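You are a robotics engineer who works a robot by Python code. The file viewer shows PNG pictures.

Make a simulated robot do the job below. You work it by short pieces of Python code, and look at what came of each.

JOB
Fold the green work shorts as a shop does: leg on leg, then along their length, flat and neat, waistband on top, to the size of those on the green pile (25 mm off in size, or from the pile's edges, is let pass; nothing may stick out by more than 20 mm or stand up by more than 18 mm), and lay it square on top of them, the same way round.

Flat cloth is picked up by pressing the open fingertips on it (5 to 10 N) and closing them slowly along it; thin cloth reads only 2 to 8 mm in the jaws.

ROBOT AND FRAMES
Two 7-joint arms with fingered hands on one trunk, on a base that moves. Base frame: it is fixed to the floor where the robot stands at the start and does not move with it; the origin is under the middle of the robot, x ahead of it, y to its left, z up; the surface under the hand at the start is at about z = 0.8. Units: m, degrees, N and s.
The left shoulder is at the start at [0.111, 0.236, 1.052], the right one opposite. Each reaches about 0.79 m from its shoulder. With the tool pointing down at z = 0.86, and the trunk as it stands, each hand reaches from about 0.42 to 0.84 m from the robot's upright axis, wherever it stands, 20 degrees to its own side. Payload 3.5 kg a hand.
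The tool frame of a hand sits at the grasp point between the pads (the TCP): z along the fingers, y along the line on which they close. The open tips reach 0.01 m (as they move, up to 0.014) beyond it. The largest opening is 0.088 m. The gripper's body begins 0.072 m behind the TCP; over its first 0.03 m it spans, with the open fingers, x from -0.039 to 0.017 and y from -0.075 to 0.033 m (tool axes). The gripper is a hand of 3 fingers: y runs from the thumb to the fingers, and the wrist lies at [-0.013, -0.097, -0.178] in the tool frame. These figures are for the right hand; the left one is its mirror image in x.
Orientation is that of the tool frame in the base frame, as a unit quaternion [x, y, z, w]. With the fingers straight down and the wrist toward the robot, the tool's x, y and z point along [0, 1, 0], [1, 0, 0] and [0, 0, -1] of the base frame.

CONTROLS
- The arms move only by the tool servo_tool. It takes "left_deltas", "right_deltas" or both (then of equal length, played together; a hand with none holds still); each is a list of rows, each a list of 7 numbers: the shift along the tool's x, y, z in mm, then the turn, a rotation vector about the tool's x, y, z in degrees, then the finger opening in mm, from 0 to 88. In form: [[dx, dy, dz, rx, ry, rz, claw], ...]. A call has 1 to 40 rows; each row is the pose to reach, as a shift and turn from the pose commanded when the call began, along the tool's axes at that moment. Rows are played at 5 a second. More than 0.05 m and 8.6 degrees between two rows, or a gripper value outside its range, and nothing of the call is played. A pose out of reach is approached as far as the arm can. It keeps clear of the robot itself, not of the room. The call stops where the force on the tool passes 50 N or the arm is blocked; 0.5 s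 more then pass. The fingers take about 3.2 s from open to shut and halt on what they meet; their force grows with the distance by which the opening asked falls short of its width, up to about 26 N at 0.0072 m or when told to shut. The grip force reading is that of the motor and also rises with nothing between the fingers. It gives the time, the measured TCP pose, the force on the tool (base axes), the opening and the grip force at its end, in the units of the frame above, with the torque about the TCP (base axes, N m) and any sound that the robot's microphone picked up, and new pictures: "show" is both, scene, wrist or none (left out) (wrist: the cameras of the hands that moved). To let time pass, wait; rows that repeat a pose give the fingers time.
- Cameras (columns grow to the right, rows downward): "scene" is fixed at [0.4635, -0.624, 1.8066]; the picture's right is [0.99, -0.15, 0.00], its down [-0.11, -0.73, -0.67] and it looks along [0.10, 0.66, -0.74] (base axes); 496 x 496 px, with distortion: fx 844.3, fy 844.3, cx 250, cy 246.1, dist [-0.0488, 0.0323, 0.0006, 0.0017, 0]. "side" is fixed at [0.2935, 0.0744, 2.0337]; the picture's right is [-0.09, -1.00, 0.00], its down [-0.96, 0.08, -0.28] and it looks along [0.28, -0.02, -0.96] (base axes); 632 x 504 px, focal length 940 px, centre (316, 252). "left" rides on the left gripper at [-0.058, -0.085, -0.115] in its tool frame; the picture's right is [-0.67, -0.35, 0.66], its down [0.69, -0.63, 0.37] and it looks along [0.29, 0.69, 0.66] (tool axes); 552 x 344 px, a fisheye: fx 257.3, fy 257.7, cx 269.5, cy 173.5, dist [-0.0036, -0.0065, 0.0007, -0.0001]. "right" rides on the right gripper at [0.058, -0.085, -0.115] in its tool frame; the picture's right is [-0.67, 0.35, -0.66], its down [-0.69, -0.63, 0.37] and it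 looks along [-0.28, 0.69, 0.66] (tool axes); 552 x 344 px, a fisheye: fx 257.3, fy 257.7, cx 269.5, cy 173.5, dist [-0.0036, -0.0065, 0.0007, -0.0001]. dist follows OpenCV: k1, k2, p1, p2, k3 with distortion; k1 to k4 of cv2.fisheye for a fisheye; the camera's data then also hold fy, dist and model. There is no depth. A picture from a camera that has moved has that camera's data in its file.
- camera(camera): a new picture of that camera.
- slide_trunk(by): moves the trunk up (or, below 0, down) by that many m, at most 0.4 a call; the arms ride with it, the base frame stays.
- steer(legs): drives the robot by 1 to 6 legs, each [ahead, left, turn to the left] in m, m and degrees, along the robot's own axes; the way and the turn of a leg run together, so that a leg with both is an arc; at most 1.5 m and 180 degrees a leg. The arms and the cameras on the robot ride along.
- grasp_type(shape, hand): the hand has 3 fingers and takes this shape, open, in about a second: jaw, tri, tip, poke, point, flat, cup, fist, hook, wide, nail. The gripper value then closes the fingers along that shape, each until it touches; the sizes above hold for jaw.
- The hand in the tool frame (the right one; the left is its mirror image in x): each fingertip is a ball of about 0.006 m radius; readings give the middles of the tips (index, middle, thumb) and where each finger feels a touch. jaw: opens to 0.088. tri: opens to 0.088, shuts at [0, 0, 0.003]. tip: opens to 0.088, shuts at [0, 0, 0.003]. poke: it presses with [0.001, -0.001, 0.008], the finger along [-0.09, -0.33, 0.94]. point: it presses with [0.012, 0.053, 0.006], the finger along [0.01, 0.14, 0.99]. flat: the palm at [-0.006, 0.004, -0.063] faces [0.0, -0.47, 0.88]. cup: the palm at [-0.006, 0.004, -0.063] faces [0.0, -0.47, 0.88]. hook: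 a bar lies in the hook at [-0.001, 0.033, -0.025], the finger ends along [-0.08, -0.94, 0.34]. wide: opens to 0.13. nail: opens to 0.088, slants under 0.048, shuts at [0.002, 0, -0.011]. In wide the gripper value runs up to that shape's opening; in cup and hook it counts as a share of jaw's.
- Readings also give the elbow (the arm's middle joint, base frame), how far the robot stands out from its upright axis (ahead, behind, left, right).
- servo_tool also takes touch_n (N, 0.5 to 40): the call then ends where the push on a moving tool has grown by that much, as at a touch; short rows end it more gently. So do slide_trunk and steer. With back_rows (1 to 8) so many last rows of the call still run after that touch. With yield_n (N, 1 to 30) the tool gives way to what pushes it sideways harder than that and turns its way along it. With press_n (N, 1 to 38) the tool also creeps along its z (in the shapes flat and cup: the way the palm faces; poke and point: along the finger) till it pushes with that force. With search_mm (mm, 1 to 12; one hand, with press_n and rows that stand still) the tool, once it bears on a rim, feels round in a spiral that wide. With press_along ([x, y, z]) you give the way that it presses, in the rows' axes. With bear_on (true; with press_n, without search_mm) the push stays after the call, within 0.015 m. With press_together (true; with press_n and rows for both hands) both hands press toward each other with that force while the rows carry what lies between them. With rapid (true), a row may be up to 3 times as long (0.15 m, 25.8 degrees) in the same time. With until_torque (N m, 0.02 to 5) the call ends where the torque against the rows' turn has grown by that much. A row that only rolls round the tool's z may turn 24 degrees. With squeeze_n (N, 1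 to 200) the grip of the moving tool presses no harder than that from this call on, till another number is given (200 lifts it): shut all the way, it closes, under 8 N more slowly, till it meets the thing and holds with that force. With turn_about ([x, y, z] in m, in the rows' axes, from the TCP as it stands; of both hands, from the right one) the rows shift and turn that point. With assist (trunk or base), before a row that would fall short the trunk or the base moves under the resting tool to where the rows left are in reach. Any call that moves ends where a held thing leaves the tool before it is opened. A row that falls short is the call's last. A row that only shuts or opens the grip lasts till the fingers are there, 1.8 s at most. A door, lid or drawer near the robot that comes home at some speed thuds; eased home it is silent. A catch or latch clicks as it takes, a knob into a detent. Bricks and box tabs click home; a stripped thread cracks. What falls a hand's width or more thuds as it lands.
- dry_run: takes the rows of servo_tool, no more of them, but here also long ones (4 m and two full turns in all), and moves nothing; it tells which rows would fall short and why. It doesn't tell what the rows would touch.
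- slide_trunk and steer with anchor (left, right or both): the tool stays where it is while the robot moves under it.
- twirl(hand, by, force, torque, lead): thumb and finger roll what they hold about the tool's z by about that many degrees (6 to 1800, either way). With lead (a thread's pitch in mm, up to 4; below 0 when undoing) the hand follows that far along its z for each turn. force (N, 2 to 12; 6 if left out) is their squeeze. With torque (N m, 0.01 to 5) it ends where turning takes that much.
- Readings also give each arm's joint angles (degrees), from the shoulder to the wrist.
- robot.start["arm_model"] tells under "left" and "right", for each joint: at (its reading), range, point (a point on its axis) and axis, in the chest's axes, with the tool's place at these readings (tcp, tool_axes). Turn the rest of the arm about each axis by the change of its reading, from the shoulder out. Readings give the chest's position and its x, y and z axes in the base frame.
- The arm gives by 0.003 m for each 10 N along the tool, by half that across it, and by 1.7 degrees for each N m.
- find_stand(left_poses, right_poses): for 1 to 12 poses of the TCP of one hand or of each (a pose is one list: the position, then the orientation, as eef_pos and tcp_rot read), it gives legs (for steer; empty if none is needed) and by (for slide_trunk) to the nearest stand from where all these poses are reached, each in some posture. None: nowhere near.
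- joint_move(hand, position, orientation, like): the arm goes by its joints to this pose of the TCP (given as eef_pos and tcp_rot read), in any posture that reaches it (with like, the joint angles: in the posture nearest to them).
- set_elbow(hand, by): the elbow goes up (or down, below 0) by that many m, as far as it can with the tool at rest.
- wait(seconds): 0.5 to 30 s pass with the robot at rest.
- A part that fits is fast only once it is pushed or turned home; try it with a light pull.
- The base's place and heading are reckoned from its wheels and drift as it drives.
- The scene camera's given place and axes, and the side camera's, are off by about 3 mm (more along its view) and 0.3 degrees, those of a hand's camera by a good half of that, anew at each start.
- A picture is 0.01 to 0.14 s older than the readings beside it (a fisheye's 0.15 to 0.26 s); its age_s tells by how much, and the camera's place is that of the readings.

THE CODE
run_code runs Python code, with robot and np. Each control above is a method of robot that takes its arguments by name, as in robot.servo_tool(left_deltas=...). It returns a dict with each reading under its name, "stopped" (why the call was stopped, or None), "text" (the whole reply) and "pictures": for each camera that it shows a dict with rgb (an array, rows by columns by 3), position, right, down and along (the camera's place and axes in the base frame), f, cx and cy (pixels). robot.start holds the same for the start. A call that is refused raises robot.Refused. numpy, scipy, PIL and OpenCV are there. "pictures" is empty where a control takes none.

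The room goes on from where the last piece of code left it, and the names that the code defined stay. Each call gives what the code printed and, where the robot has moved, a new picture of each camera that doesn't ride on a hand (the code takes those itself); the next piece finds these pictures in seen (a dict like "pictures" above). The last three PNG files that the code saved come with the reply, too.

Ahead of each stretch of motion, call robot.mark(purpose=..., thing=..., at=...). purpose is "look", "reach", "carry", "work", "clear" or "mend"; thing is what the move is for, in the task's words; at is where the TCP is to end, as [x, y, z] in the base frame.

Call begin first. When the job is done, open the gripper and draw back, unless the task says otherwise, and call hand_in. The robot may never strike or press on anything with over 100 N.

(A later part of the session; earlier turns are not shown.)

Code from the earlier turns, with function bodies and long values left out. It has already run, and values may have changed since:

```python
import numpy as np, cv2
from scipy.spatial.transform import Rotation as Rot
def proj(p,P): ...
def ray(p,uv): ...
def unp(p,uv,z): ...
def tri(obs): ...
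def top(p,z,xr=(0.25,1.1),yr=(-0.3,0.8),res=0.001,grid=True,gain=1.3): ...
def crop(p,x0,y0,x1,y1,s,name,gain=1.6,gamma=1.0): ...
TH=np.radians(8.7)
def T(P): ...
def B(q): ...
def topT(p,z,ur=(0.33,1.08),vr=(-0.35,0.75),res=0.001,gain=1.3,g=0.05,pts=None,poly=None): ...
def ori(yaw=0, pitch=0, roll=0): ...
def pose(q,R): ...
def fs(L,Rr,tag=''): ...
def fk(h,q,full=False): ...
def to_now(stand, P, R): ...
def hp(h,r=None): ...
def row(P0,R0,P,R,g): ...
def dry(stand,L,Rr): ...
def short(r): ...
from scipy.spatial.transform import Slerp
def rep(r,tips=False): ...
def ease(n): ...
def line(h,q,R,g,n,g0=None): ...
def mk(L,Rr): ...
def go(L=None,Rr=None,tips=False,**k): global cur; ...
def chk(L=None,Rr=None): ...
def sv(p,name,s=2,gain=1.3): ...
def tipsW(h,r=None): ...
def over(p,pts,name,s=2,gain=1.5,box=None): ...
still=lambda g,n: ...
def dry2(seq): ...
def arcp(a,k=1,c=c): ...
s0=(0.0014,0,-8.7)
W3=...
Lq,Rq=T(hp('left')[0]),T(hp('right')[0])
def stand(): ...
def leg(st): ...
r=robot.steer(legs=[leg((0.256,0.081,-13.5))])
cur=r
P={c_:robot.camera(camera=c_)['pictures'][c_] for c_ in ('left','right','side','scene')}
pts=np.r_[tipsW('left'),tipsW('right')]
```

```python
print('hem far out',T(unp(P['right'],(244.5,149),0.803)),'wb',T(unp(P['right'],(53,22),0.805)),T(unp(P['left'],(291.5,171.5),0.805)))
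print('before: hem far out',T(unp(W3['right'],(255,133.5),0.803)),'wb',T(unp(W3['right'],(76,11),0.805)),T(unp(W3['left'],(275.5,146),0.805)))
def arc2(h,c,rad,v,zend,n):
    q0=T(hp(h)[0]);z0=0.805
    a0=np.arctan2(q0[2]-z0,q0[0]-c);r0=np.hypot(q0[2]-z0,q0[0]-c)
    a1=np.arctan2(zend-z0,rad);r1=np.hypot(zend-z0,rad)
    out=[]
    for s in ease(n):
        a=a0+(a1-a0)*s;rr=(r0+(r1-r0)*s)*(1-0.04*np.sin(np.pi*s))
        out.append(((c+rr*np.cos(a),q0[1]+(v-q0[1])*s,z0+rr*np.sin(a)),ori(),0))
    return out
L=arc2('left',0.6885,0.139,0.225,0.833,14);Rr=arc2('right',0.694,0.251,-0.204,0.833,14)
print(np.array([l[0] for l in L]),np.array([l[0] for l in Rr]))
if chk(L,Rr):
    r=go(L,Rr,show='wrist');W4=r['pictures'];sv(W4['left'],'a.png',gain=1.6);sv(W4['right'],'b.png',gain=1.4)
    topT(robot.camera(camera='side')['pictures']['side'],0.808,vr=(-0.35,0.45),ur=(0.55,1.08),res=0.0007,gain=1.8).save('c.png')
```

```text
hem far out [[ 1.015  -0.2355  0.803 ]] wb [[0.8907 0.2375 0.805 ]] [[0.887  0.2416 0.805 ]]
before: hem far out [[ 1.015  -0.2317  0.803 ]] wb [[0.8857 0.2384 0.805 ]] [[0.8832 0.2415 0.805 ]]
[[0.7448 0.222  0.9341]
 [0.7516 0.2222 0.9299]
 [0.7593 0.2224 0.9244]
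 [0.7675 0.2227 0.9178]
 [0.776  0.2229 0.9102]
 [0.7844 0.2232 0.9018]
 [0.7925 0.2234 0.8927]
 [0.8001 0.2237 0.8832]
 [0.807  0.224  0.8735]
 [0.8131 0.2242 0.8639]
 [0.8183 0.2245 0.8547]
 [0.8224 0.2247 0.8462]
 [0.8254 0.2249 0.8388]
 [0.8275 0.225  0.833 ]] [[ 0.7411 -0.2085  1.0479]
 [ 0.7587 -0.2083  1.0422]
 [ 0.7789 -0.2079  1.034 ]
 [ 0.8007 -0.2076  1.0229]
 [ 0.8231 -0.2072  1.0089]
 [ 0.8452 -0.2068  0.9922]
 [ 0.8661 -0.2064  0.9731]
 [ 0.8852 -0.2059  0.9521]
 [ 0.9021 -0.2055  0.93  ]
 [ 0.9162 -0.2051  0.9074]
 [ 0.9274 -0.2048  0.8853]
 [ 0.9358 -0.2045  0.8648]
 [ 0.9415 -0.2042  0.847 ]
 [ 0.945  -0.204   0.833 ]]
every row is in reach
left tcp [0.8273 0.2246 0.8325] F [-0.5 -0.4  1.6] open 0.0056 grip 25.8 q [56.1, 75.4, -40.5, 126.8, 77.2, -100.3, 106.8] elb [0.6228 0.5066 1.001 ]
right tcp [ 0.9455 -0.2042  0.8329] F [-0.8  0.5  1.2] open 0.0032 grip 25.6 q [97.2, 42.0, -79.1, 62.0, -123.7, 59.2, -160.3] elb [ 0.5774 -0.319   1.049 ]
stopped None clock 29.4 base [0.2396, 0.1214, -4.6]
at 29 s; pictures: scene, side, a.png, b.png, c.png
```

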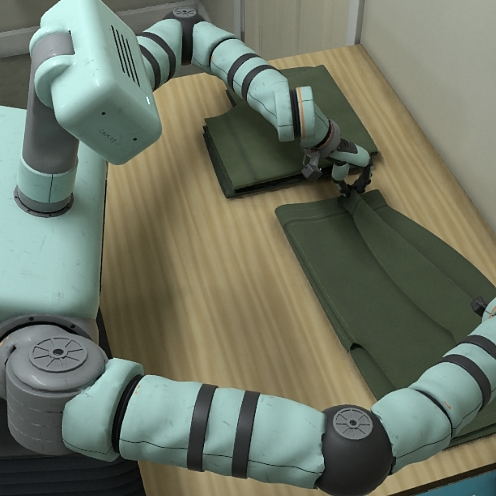

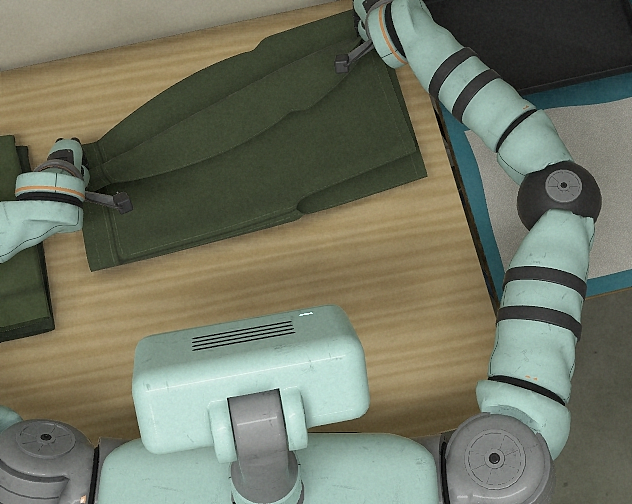

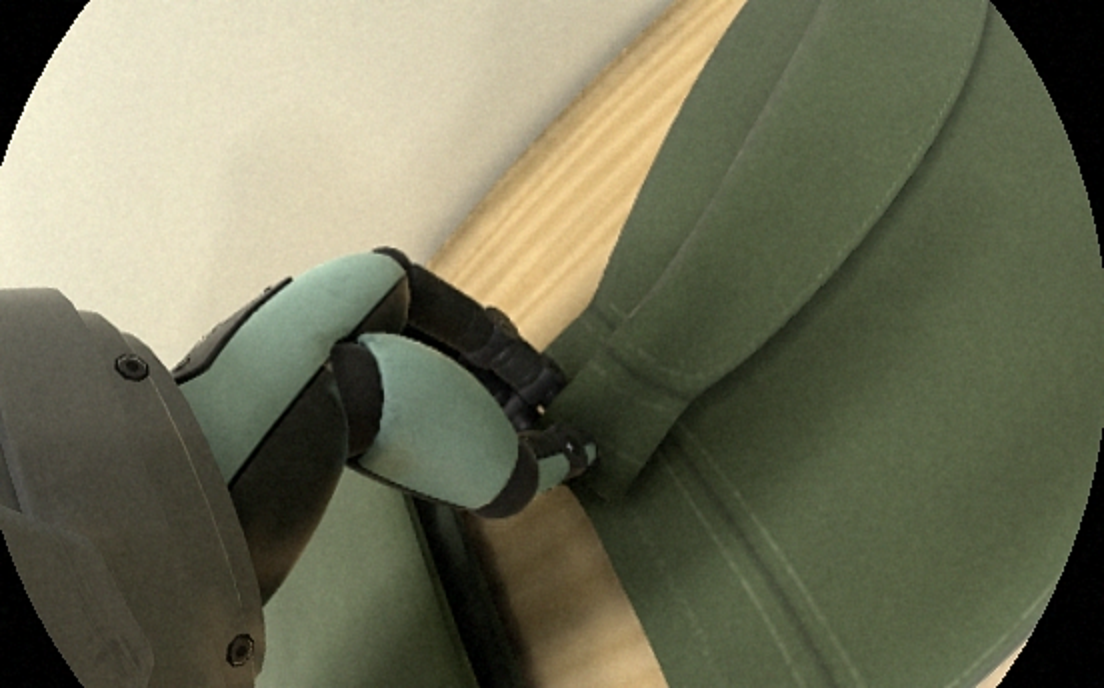

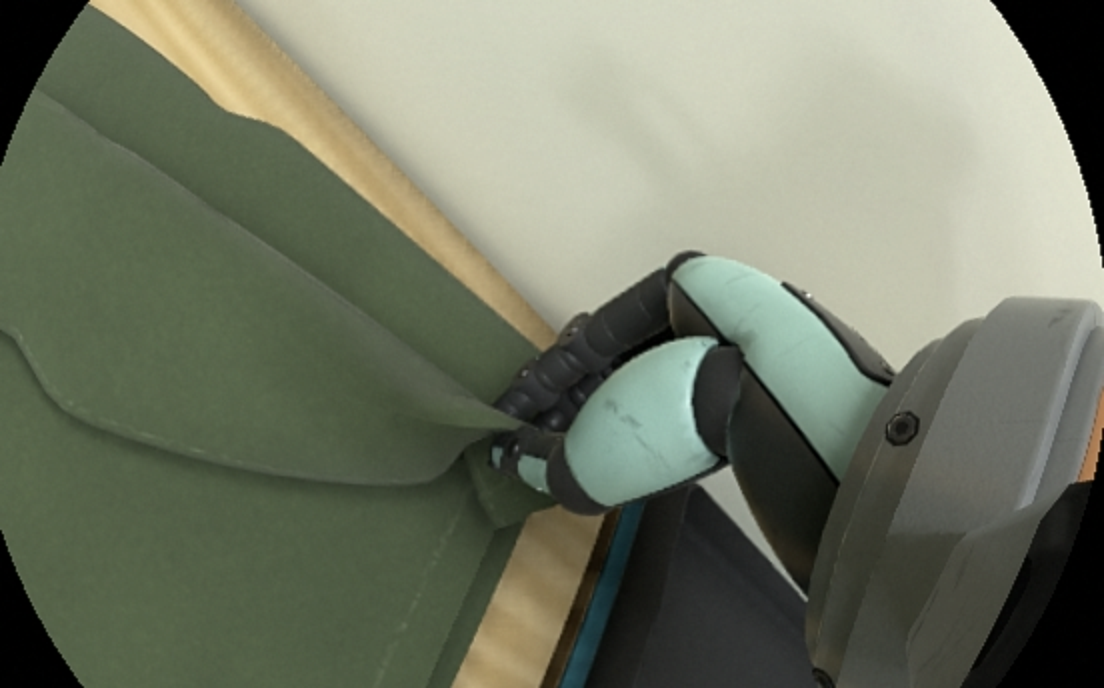

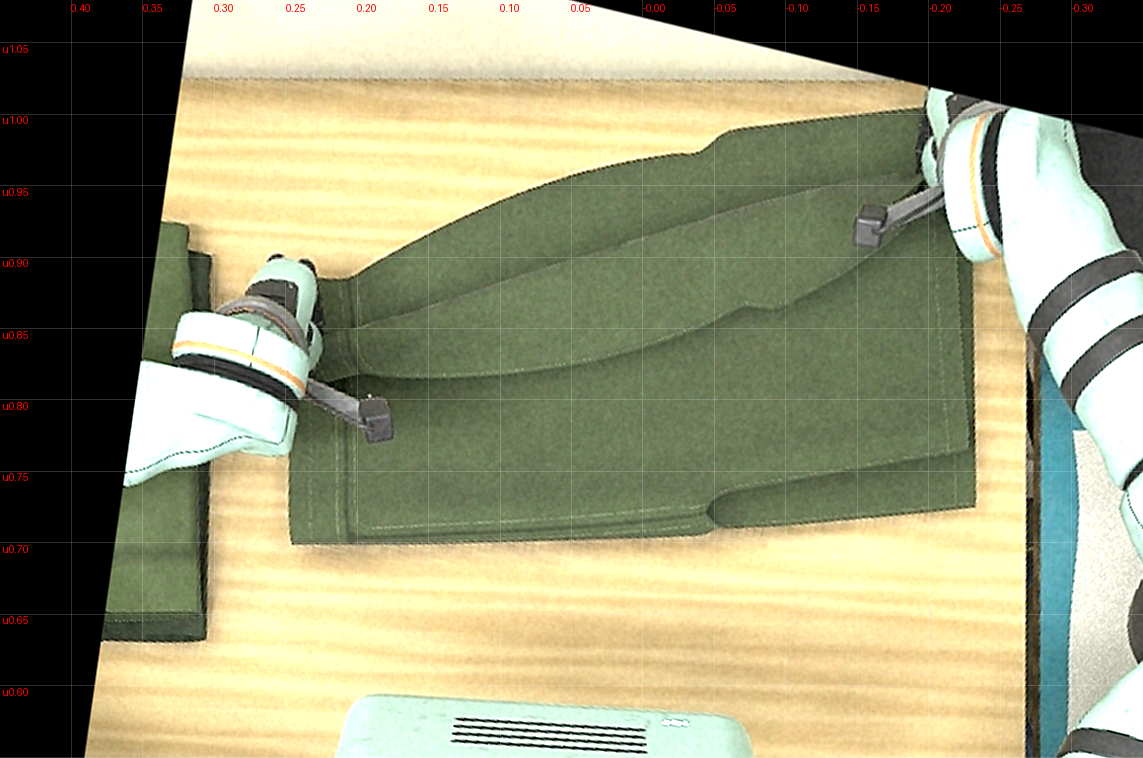

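```python
L=line('left',(0.735,0.224,0.935),ori(),0,10,0);Rr=line('right',(0.738,-0.207,1.040),ori(),0,10,0)
if chk(L,Rr):
    robot.mark(purpose='mend',thing='green work shorts: re-lay the top leg edge on edge',at=list(B([0.803,0.224,0.83])))
    r=go(L,Rr,show='both');W5=r['pictures'];sv(W5['left'],'a.png',gain=1.6);sv(W5['right'],'b.png',gain=1.4)
    topT(robot.camera(camera='side')['pictures']['side'],0.808,vr=(-0.35,0.45),ur=(0.55,1.08),res=0.0007,gain=1.8).save('c.png')
```

```text
every row is in reach
left tcp [0.7358 0.2233 0.9353] F [ 0.8 -1.5  1.7] open 0.0056 grip 26.0 q [55.7, 70.3, -14.4, 144.3, 121.8, -146.9, 138.1] elb [0.6313 0.4962 0.993 ]
right tcp [ 0.7377 -0.2073  1.0405] F [-0.8  0.6 -0.8] open 0.0032 grip 26.3 q [117.6, 79.7, -74.2, 115.8, -118.8, 87.0, -151.9] elb [ 0.4362 -0.4218  1.176 ]
stopped None clock 31.9 base [0.2396, 0.1214, -4.6]
at 33 s; pictures: scene, side, a.png, b.png, c.png
```

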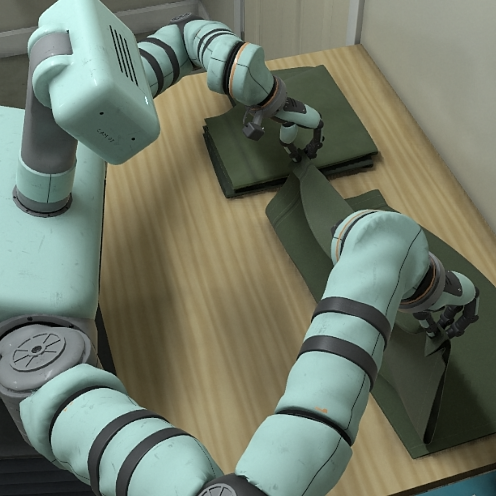

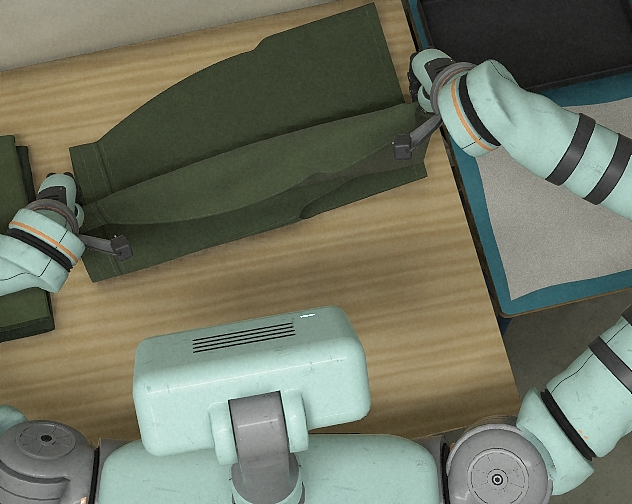

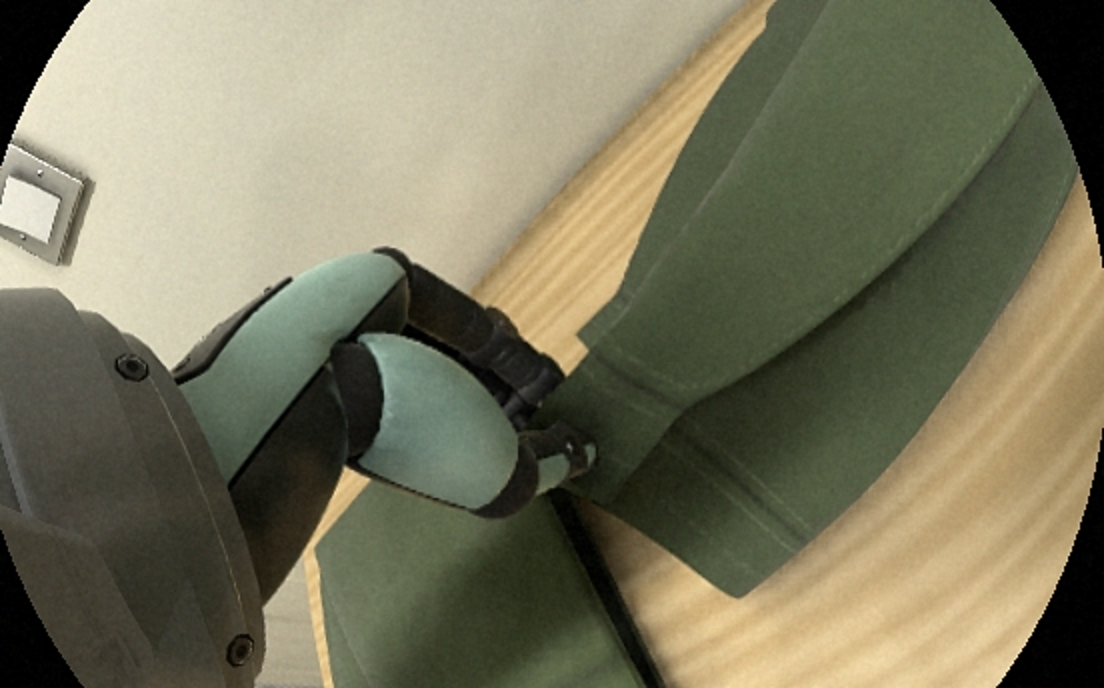

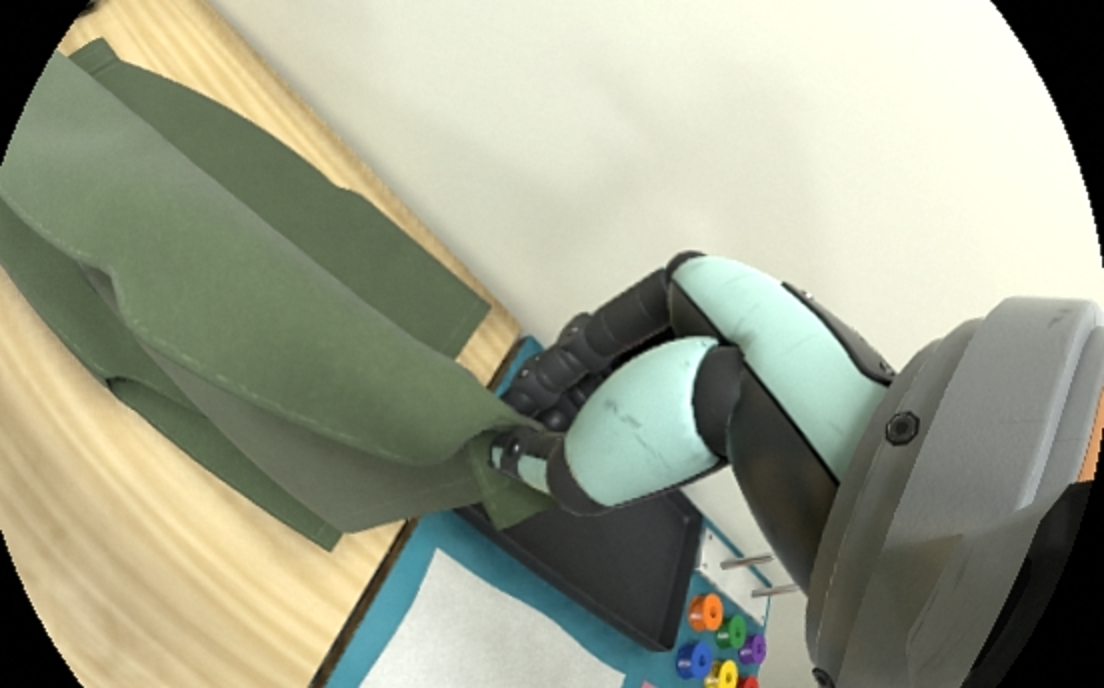

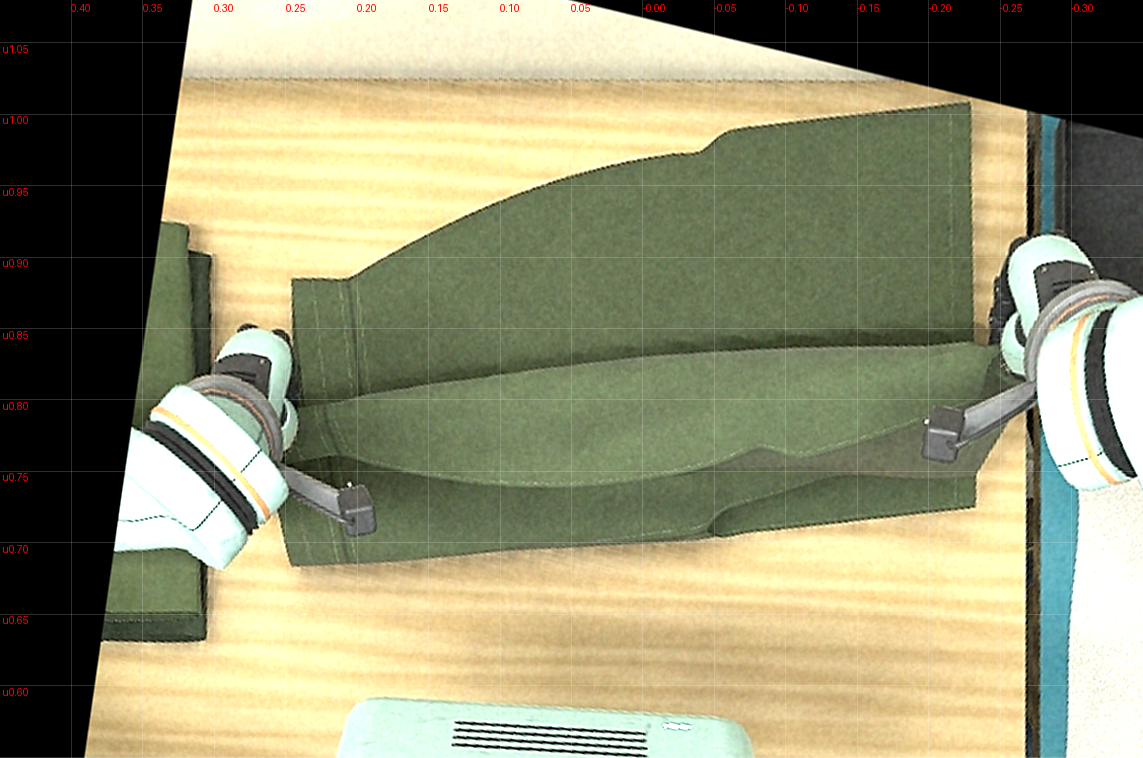

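```python
L=line('left',(0.708,0.224,0.941),ori(0,-12),0,4,0);Rr=line('right',(0.698,-0.207,1.054),ori(0,-6),0,4,0)
if chk(L,Rr):
    r=go(L,Rr,show='both');W5=r['pictures'];sv(W5['left'],'a.png',gain=1.6);sv(W5['right'],'b.png',gain=1.4)
    topT(robot.camera(camera='side')['pictures']['side'],0.808,vr=(-0.35,0.45),ur=(0.55,1.08),res=0.0007,gain=1.8).save('c.png')
```

```text
every row is in reach
left tcp [0.7072 0.2235 0.9408] F [ 1.  -0.8  0.9] open 0.0053 grip 25.9 q [64.2, 79.0, -20.7, 141.5, 132.4, -135.9, 135.5] elb [0.628  0.5078 1.042 ]
right tcp [ 0.6978 -0.2066  1.0538] F [-0.3  0.6 -0.3] open 0.0028 grip 26.1 q [121.7, 82.0, -73.8, 117.4, -113.0, 95.3, -156.5] elb [ 0.4229 -0.4228  1.185 ]
stopped None clock 35.2 base [0.2396, 0.1214, -4.6]
at 36 s; pictures: scene, side, a.png, b.png, c.png
```

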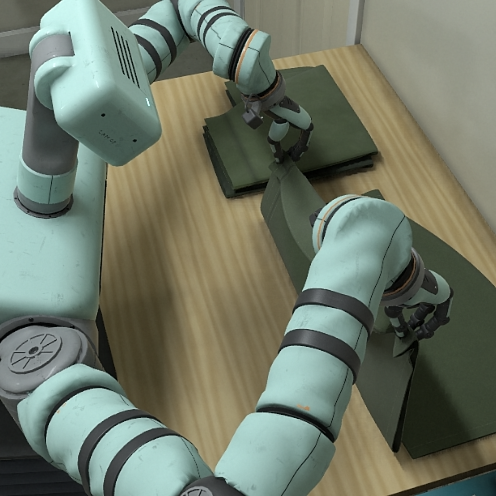

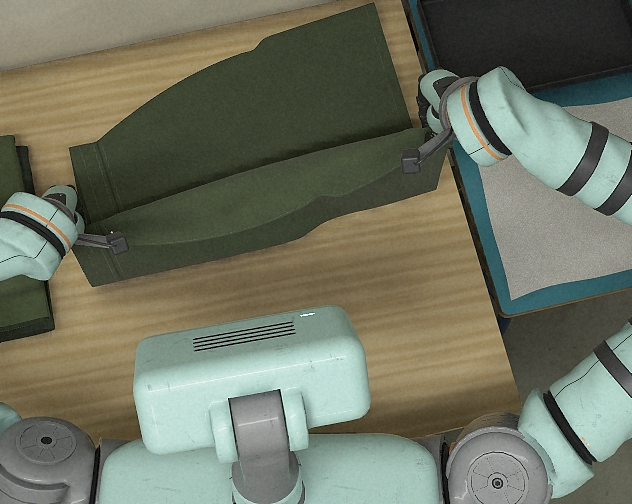

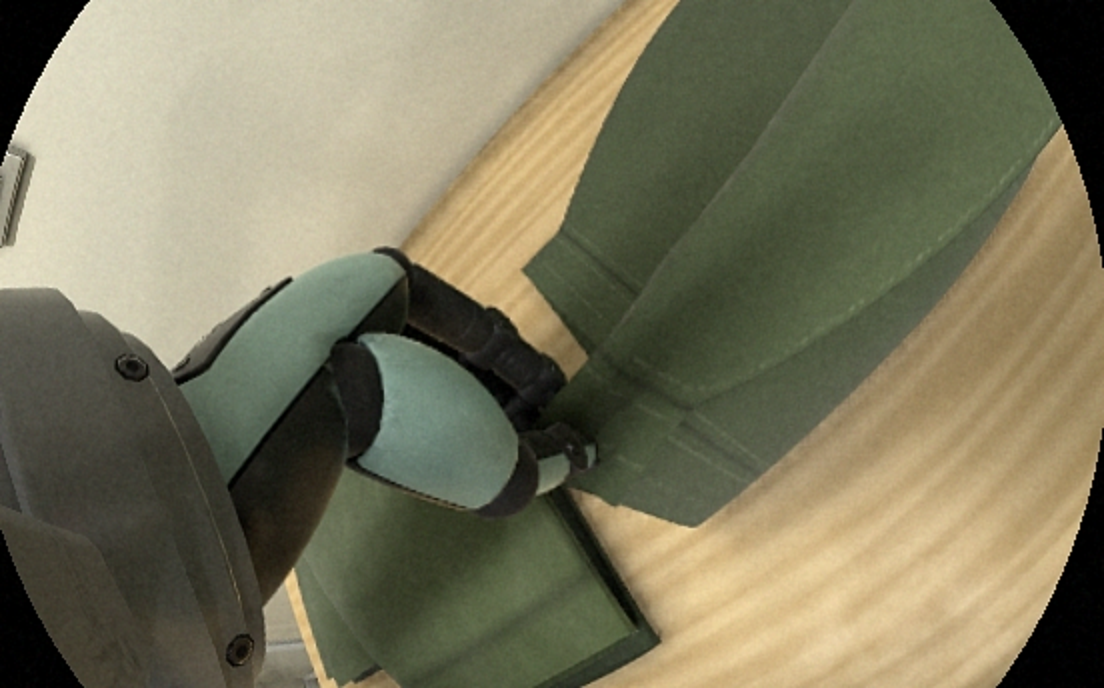

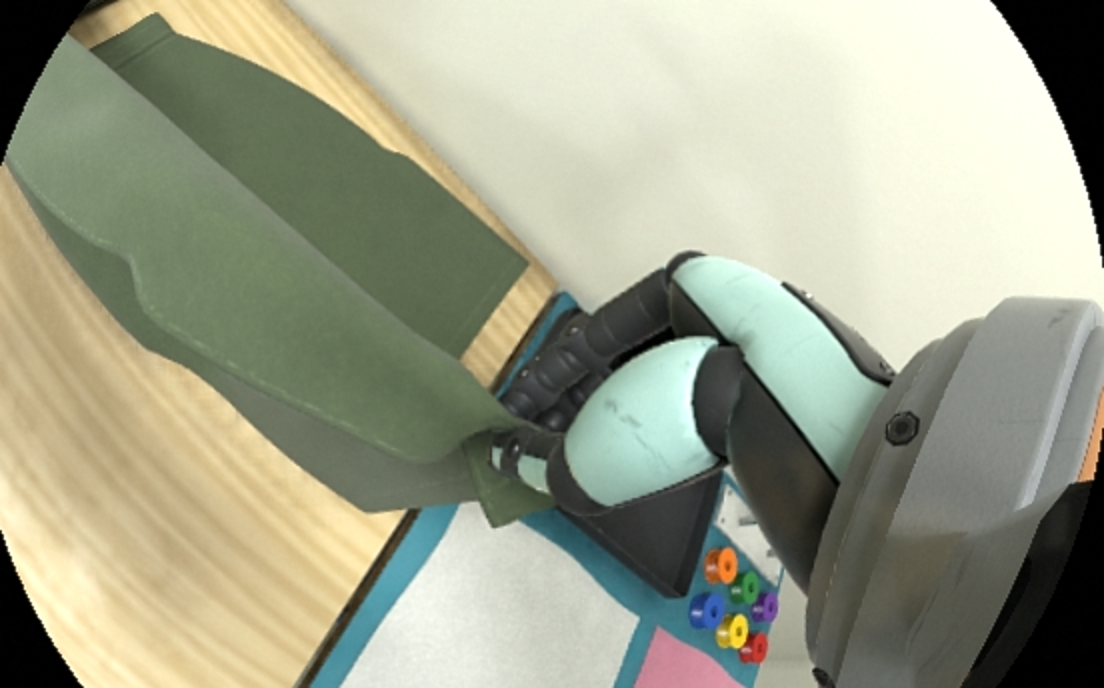

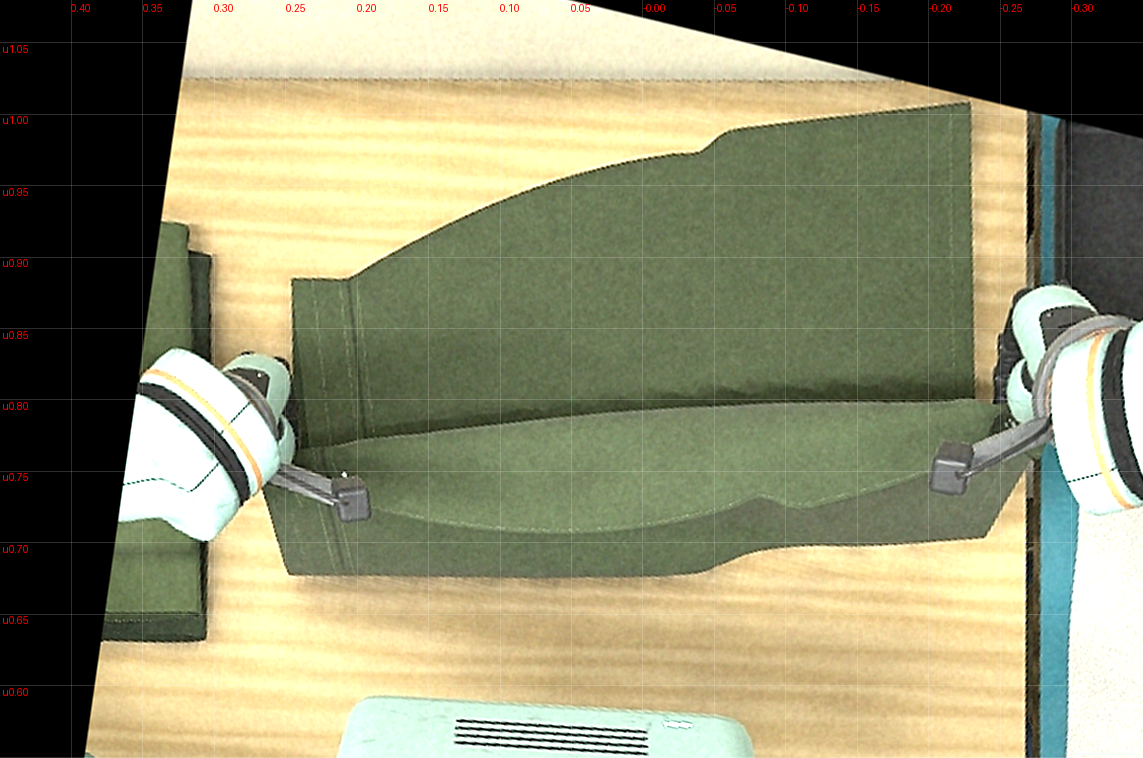

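```python
def poly(h,wps,n,g,prof=None):
    # wps: list of (q,R); smooth path from the present pose, even in waypoint index
    from scipy.interpolate import PchipInterpolator
    P0,R0=hp(h);Q=np.array([T(P0)]+[w[0] for w in wps],float);t=np.arange(len(Q)) if prof is None else np.array([0]+list(prof),float)
    f=PchipInterpolator(t,Q);sl=Slerp(t,Rot.concatenate([R0]+[w[1] for w in wps]))
    gs=np.interp(ease(n)*t[-1],t,[g[0]]+list(g[1:])) if np.ndim(g) else [g]*n
    return [(f(s*t[-1]),sl(min(s,1)*t[-1]),float(gg)) for s,gg in zip(ease(n),gs)]
L=poly('left',[((0.735,0.224,0.935),ori(0,-10)),((0.752,0.224,0.915),ori(0,-10)),((0.775,0.225,0.883),ori(0,-10))],9,0,[1,2,3.5])
Rr=poly('right',[((0.735,-0.207,1.046),ori(0,-6)),((0.765,-0.207,1.015),ori(0,-6)),((0.82,-0.207,0.95),ori(0,-6))],9,0,[1,2,3.5])
if chk(L,Rr):
    r=go(L,Rr,show='both');W5=r['pictures'];sv(W5['left'],'a.png',gain=1.6);sv(W5['right'],'b.png',gain=1.4)
    topT(robot.camera(camera='side')['pictures']['side'],0.808,vr=(-0.35,0.45),ur=(0.55,1.08),res=0.0007,gain=1.8).save('c.png')
```

```text
every row is in reach
left tcp [0.7748 0.2256 0.8828] F [-2.2 -0.9  0.4] open 0.0053 grip 26.2 q [50.4, 64.2, -16.4, 130.8, 111.8, -139.0, 121.3] elb [0.6287 0.4855 0.953 ]
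right tcp [ 0.8209 -0.2071  0.9495] F [-0.6  0.6  0.1] open 0.0028 grip 26.1 q [108.8, 64.5, -79.1, 96.5, -120.7, 79.9, -156.0] elb [ 0.5078 -0.3903  1.134 ]
stopped None clock 38.6 base [0.2396, 0.1214, -4.6]
at 39 s; pictures: scene, side, a.png, b.png, c.png
```

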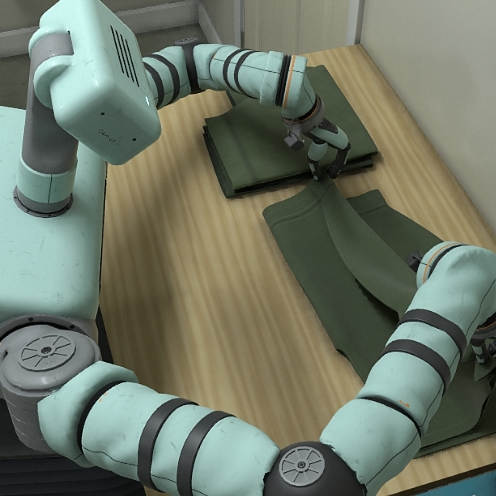

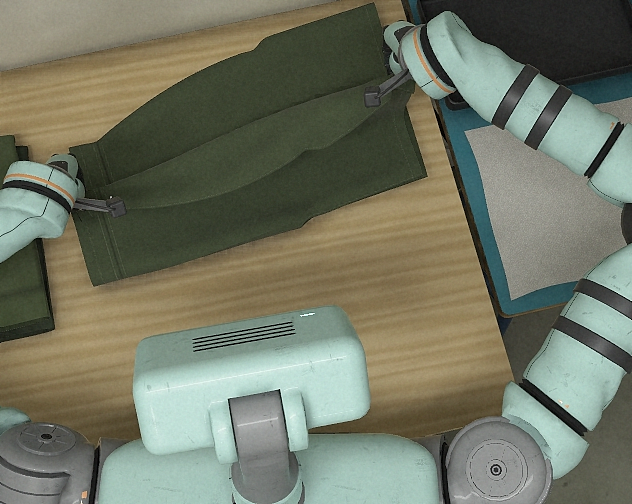

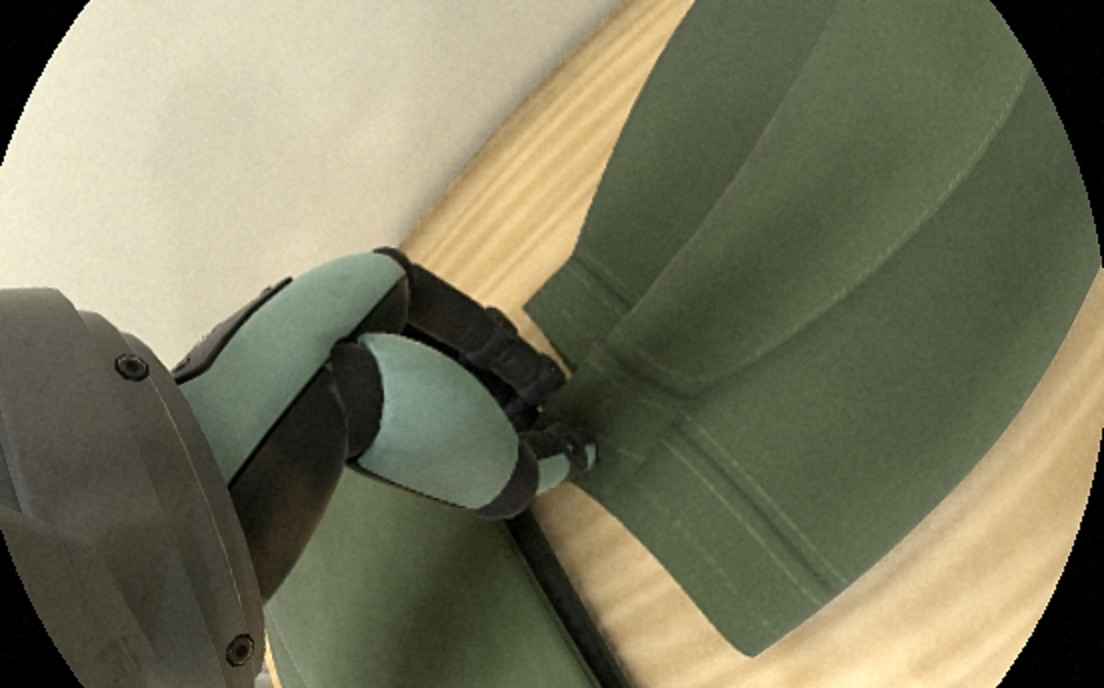

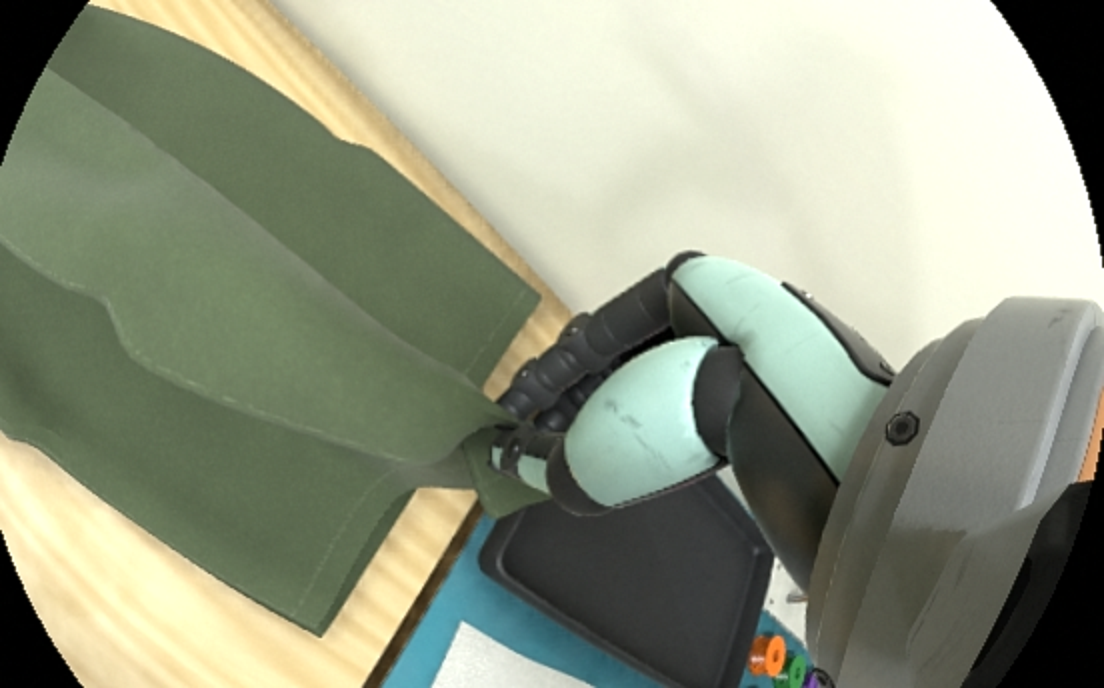

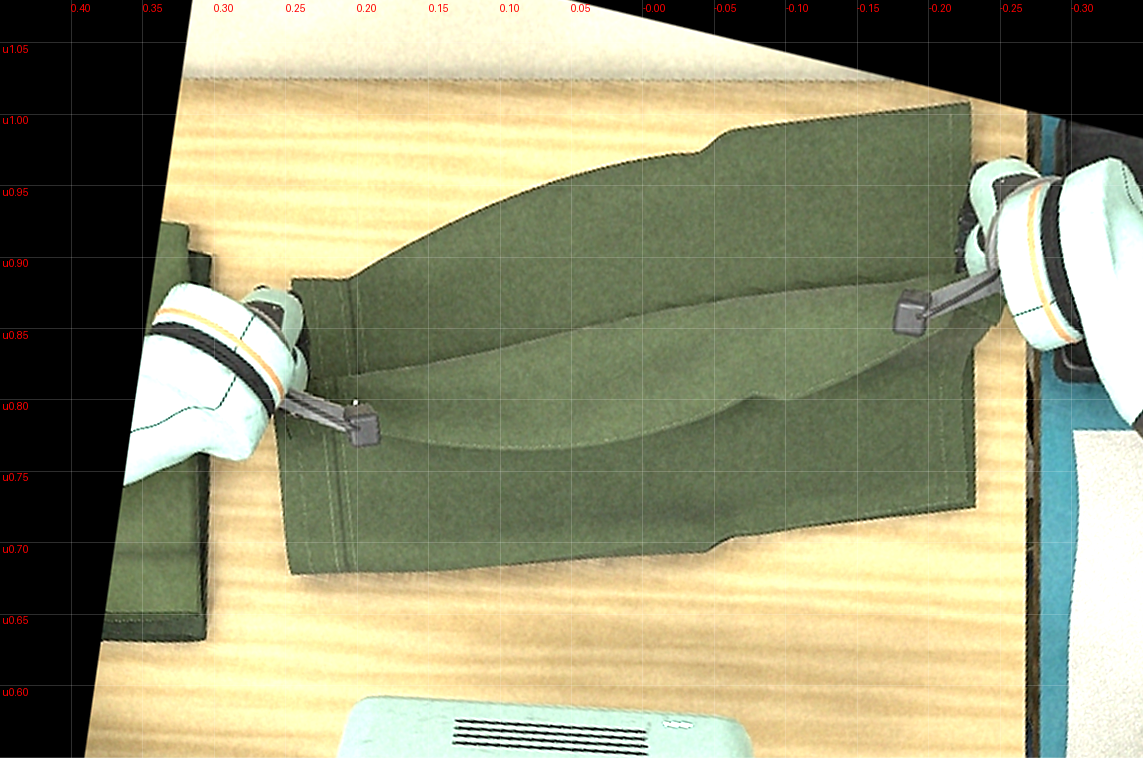

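```python
L=poly('left',[((0.797,0.224,0.864),ori(0,-10)),((0.812,0.223,0.833),ori(0,-10))],8,0)
Rr=poly('right',[((0.872,-0.208,0.888),ori(0,-6)),((0.917,-0.209,0.831),ori(0,-6))],8,0)
if chk(L,Rr):
    r=go(L,Rr,show='both');W5=r['pictures'];sv(W5['left'],'a.png',gain=1.6);sv(W5['right'],'b.png',gain=1.4)
    topT(robot.camera(camera='side')['pictures']['side'],0.808,vr=(-0.35,0.45),ur=(0.55,1.08),res=0.0007,gain=1.8).save('c.png')
```

```text
every row is in reach
left tcp [0.8117 0.224  0.8327] F [-1.5 -0.5  1.8] open 0.0053 grip 25.5 q [44.2, 52.3, -13.8, 122.3, 95.2, -136.7, 107.3] elb [0.6172 0.4569 0.892 ]
right tcp [ 0.9175 -0.2092  0.8319] F [-0.2  0.1  0.6] open 0.0028 grip 26.4 q [98.4, 45.0, -80.7, 66.2, -120.7, 65.0, -162.7] elb [ 0.5706 -0.3301  1.059 ]
stopped None clock 40.9 base [0.2396, 0.1214, -4.6]
at 41 s; pictures: scene, side, a.png, b.png, c.png
```

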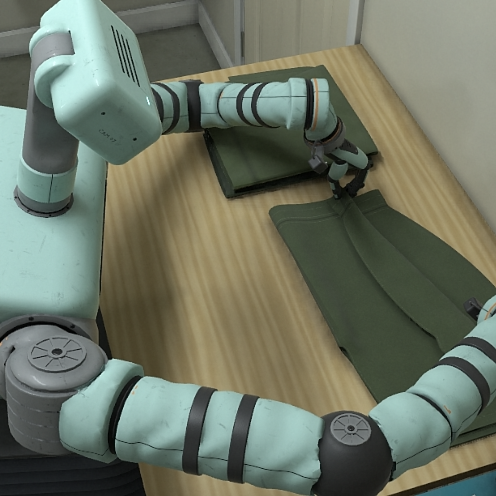

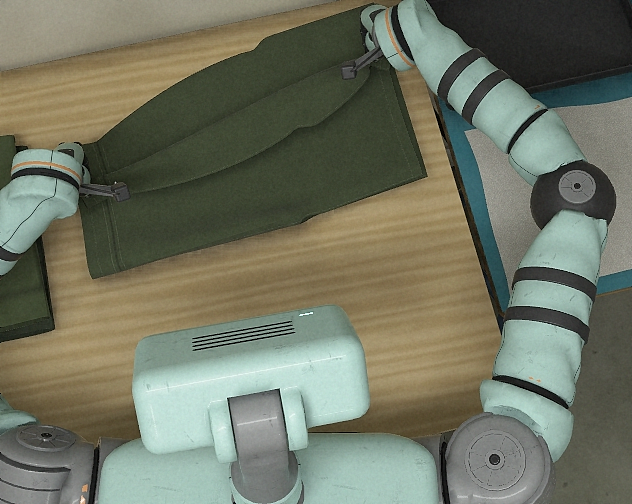

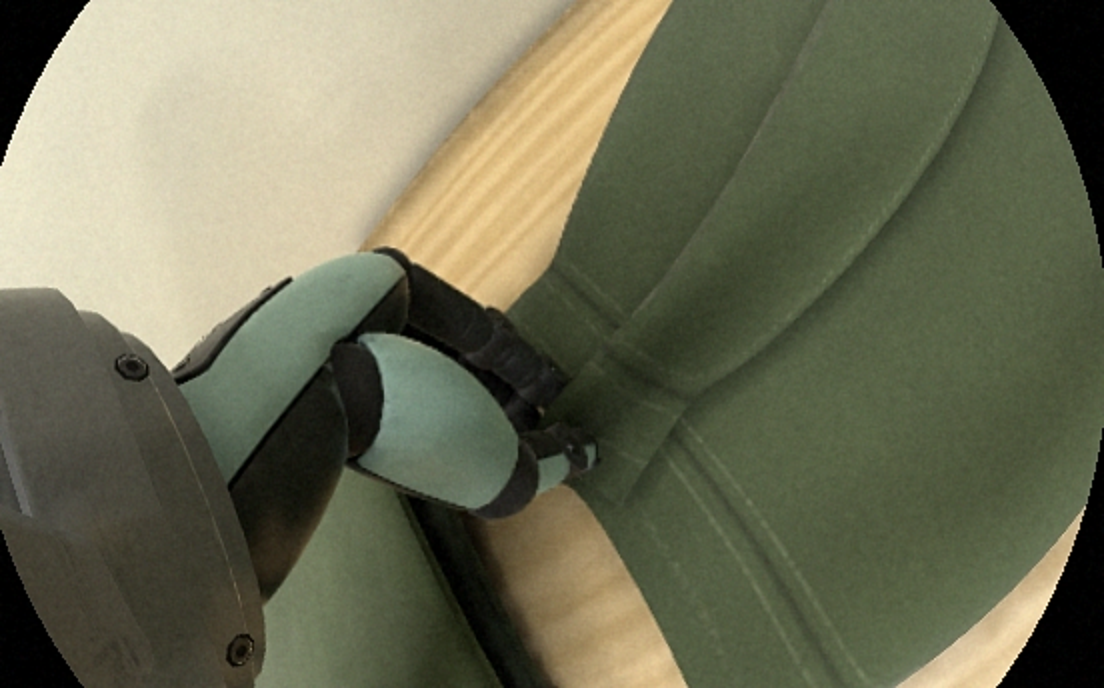

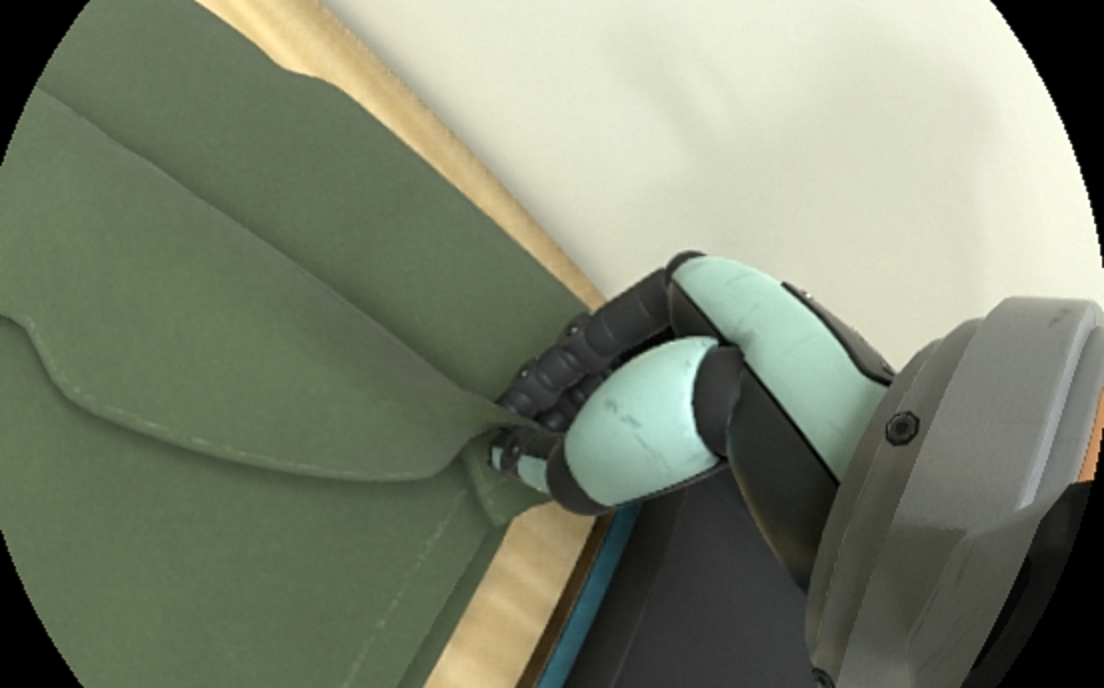

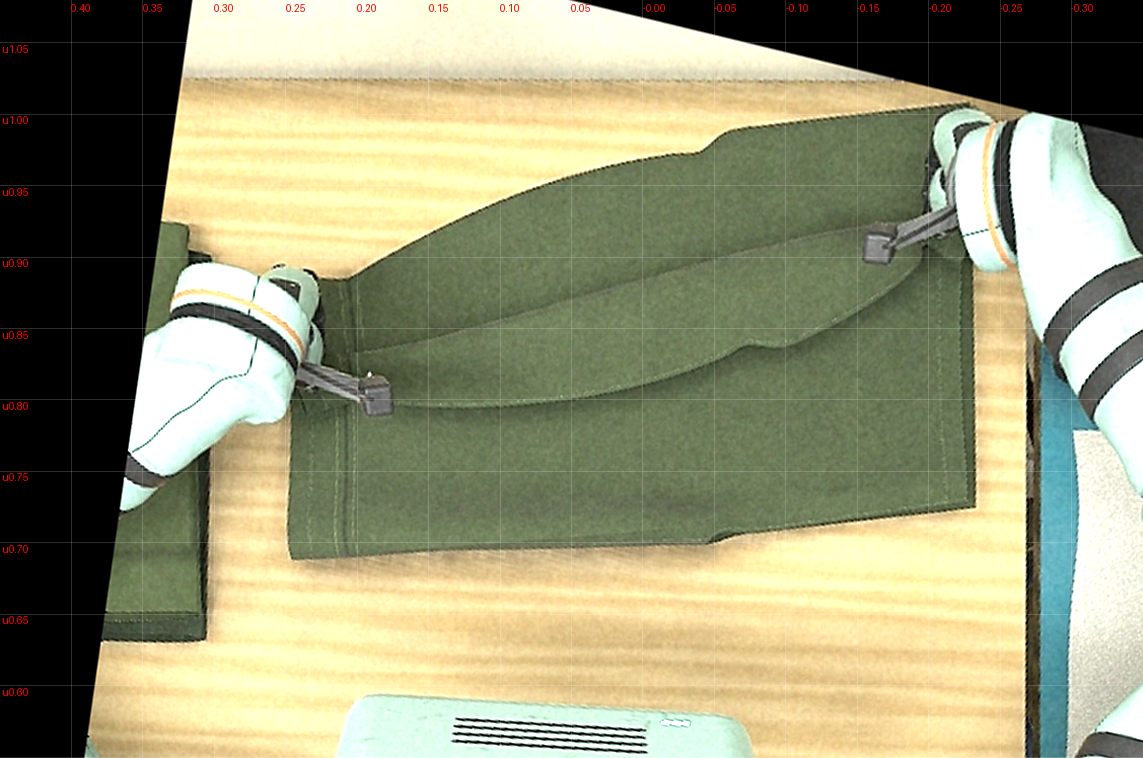

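```python
robot.mark(purpose='clear',thing='green work shorts: let go of the folded leg',at=list(B([0.83,0.223,0.88])))
r=robot.set_elbow(hand='left',by=0.12);cur=r;rep(r)
rows=[[0,0,0,0,0,0,g] for g in (10,20,30,40,50,50)]
r=robot.servo_tool(left_deltas=rows,right_deltas=rows);cur=r;rep(r)
def look(z=0.808,vr=(-0.35,0.45),ur=(0.55,1.08),res=0.0007,gl=1.6,gr=1.4):
    global P
    P={c_:robot.camera(camera=c_)['pictures'][c_] for c_ in ('left','right','side','scene')}
    sv(P['left'],'a.png',gain=gl);sv(P['right'],'b.png',gain=gr)
    topT(P['side'],z,vr=vr,ur=ur,res=res,gain=1.8).save('c.png')
look()
```

```text
left tcp [0.8113 0.2234 0.833 ] F [-1.5 -0.1  0.4] open 0.0053 grip 26.2 q [59.3, 74.7, -40.4, 123.3, 91.5, -105.3, 105.6] elb [0.6309 0.5003 1.005 ]
right tcp [ 0.9171 -0.2092  0.832 ] F [-0.4  0.2  1.2] open 0.0028 grip 26.2 q [98.4, 45.1, -80.8, 66.4, -120.8, 65.0, -162.5] elb [ 0.5705 -0.3311  1.058 ]
stopped None clock 42.1 base [0.2396, 0.1214, -4.6]
left tcp [0.8116 0.2238 0.8333] F [-1.4  0.4  0.4] open 0.05 grip 0.1 q [59.2, 74.7, -40.1, 123.3, 91.7, -105.4, 105.5] elb [0.6309 0.5003 1.005 ]
right tcp [ 0.9173 -0.2092  0.8323] F [-0.1 -0.6  1. ] open 0.0497 grip 0.1 q [98.4, 45.1, -80.8, 66.4, -120.8, 65.0, -162.5] elb [ 0.5705 -0.3311  1.059 ]
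stopped None clock 45.5 base [0.2396, 0.1214, -4.6]
at 46 s; pictures: scene, side, a.png, b.png, c.png
```

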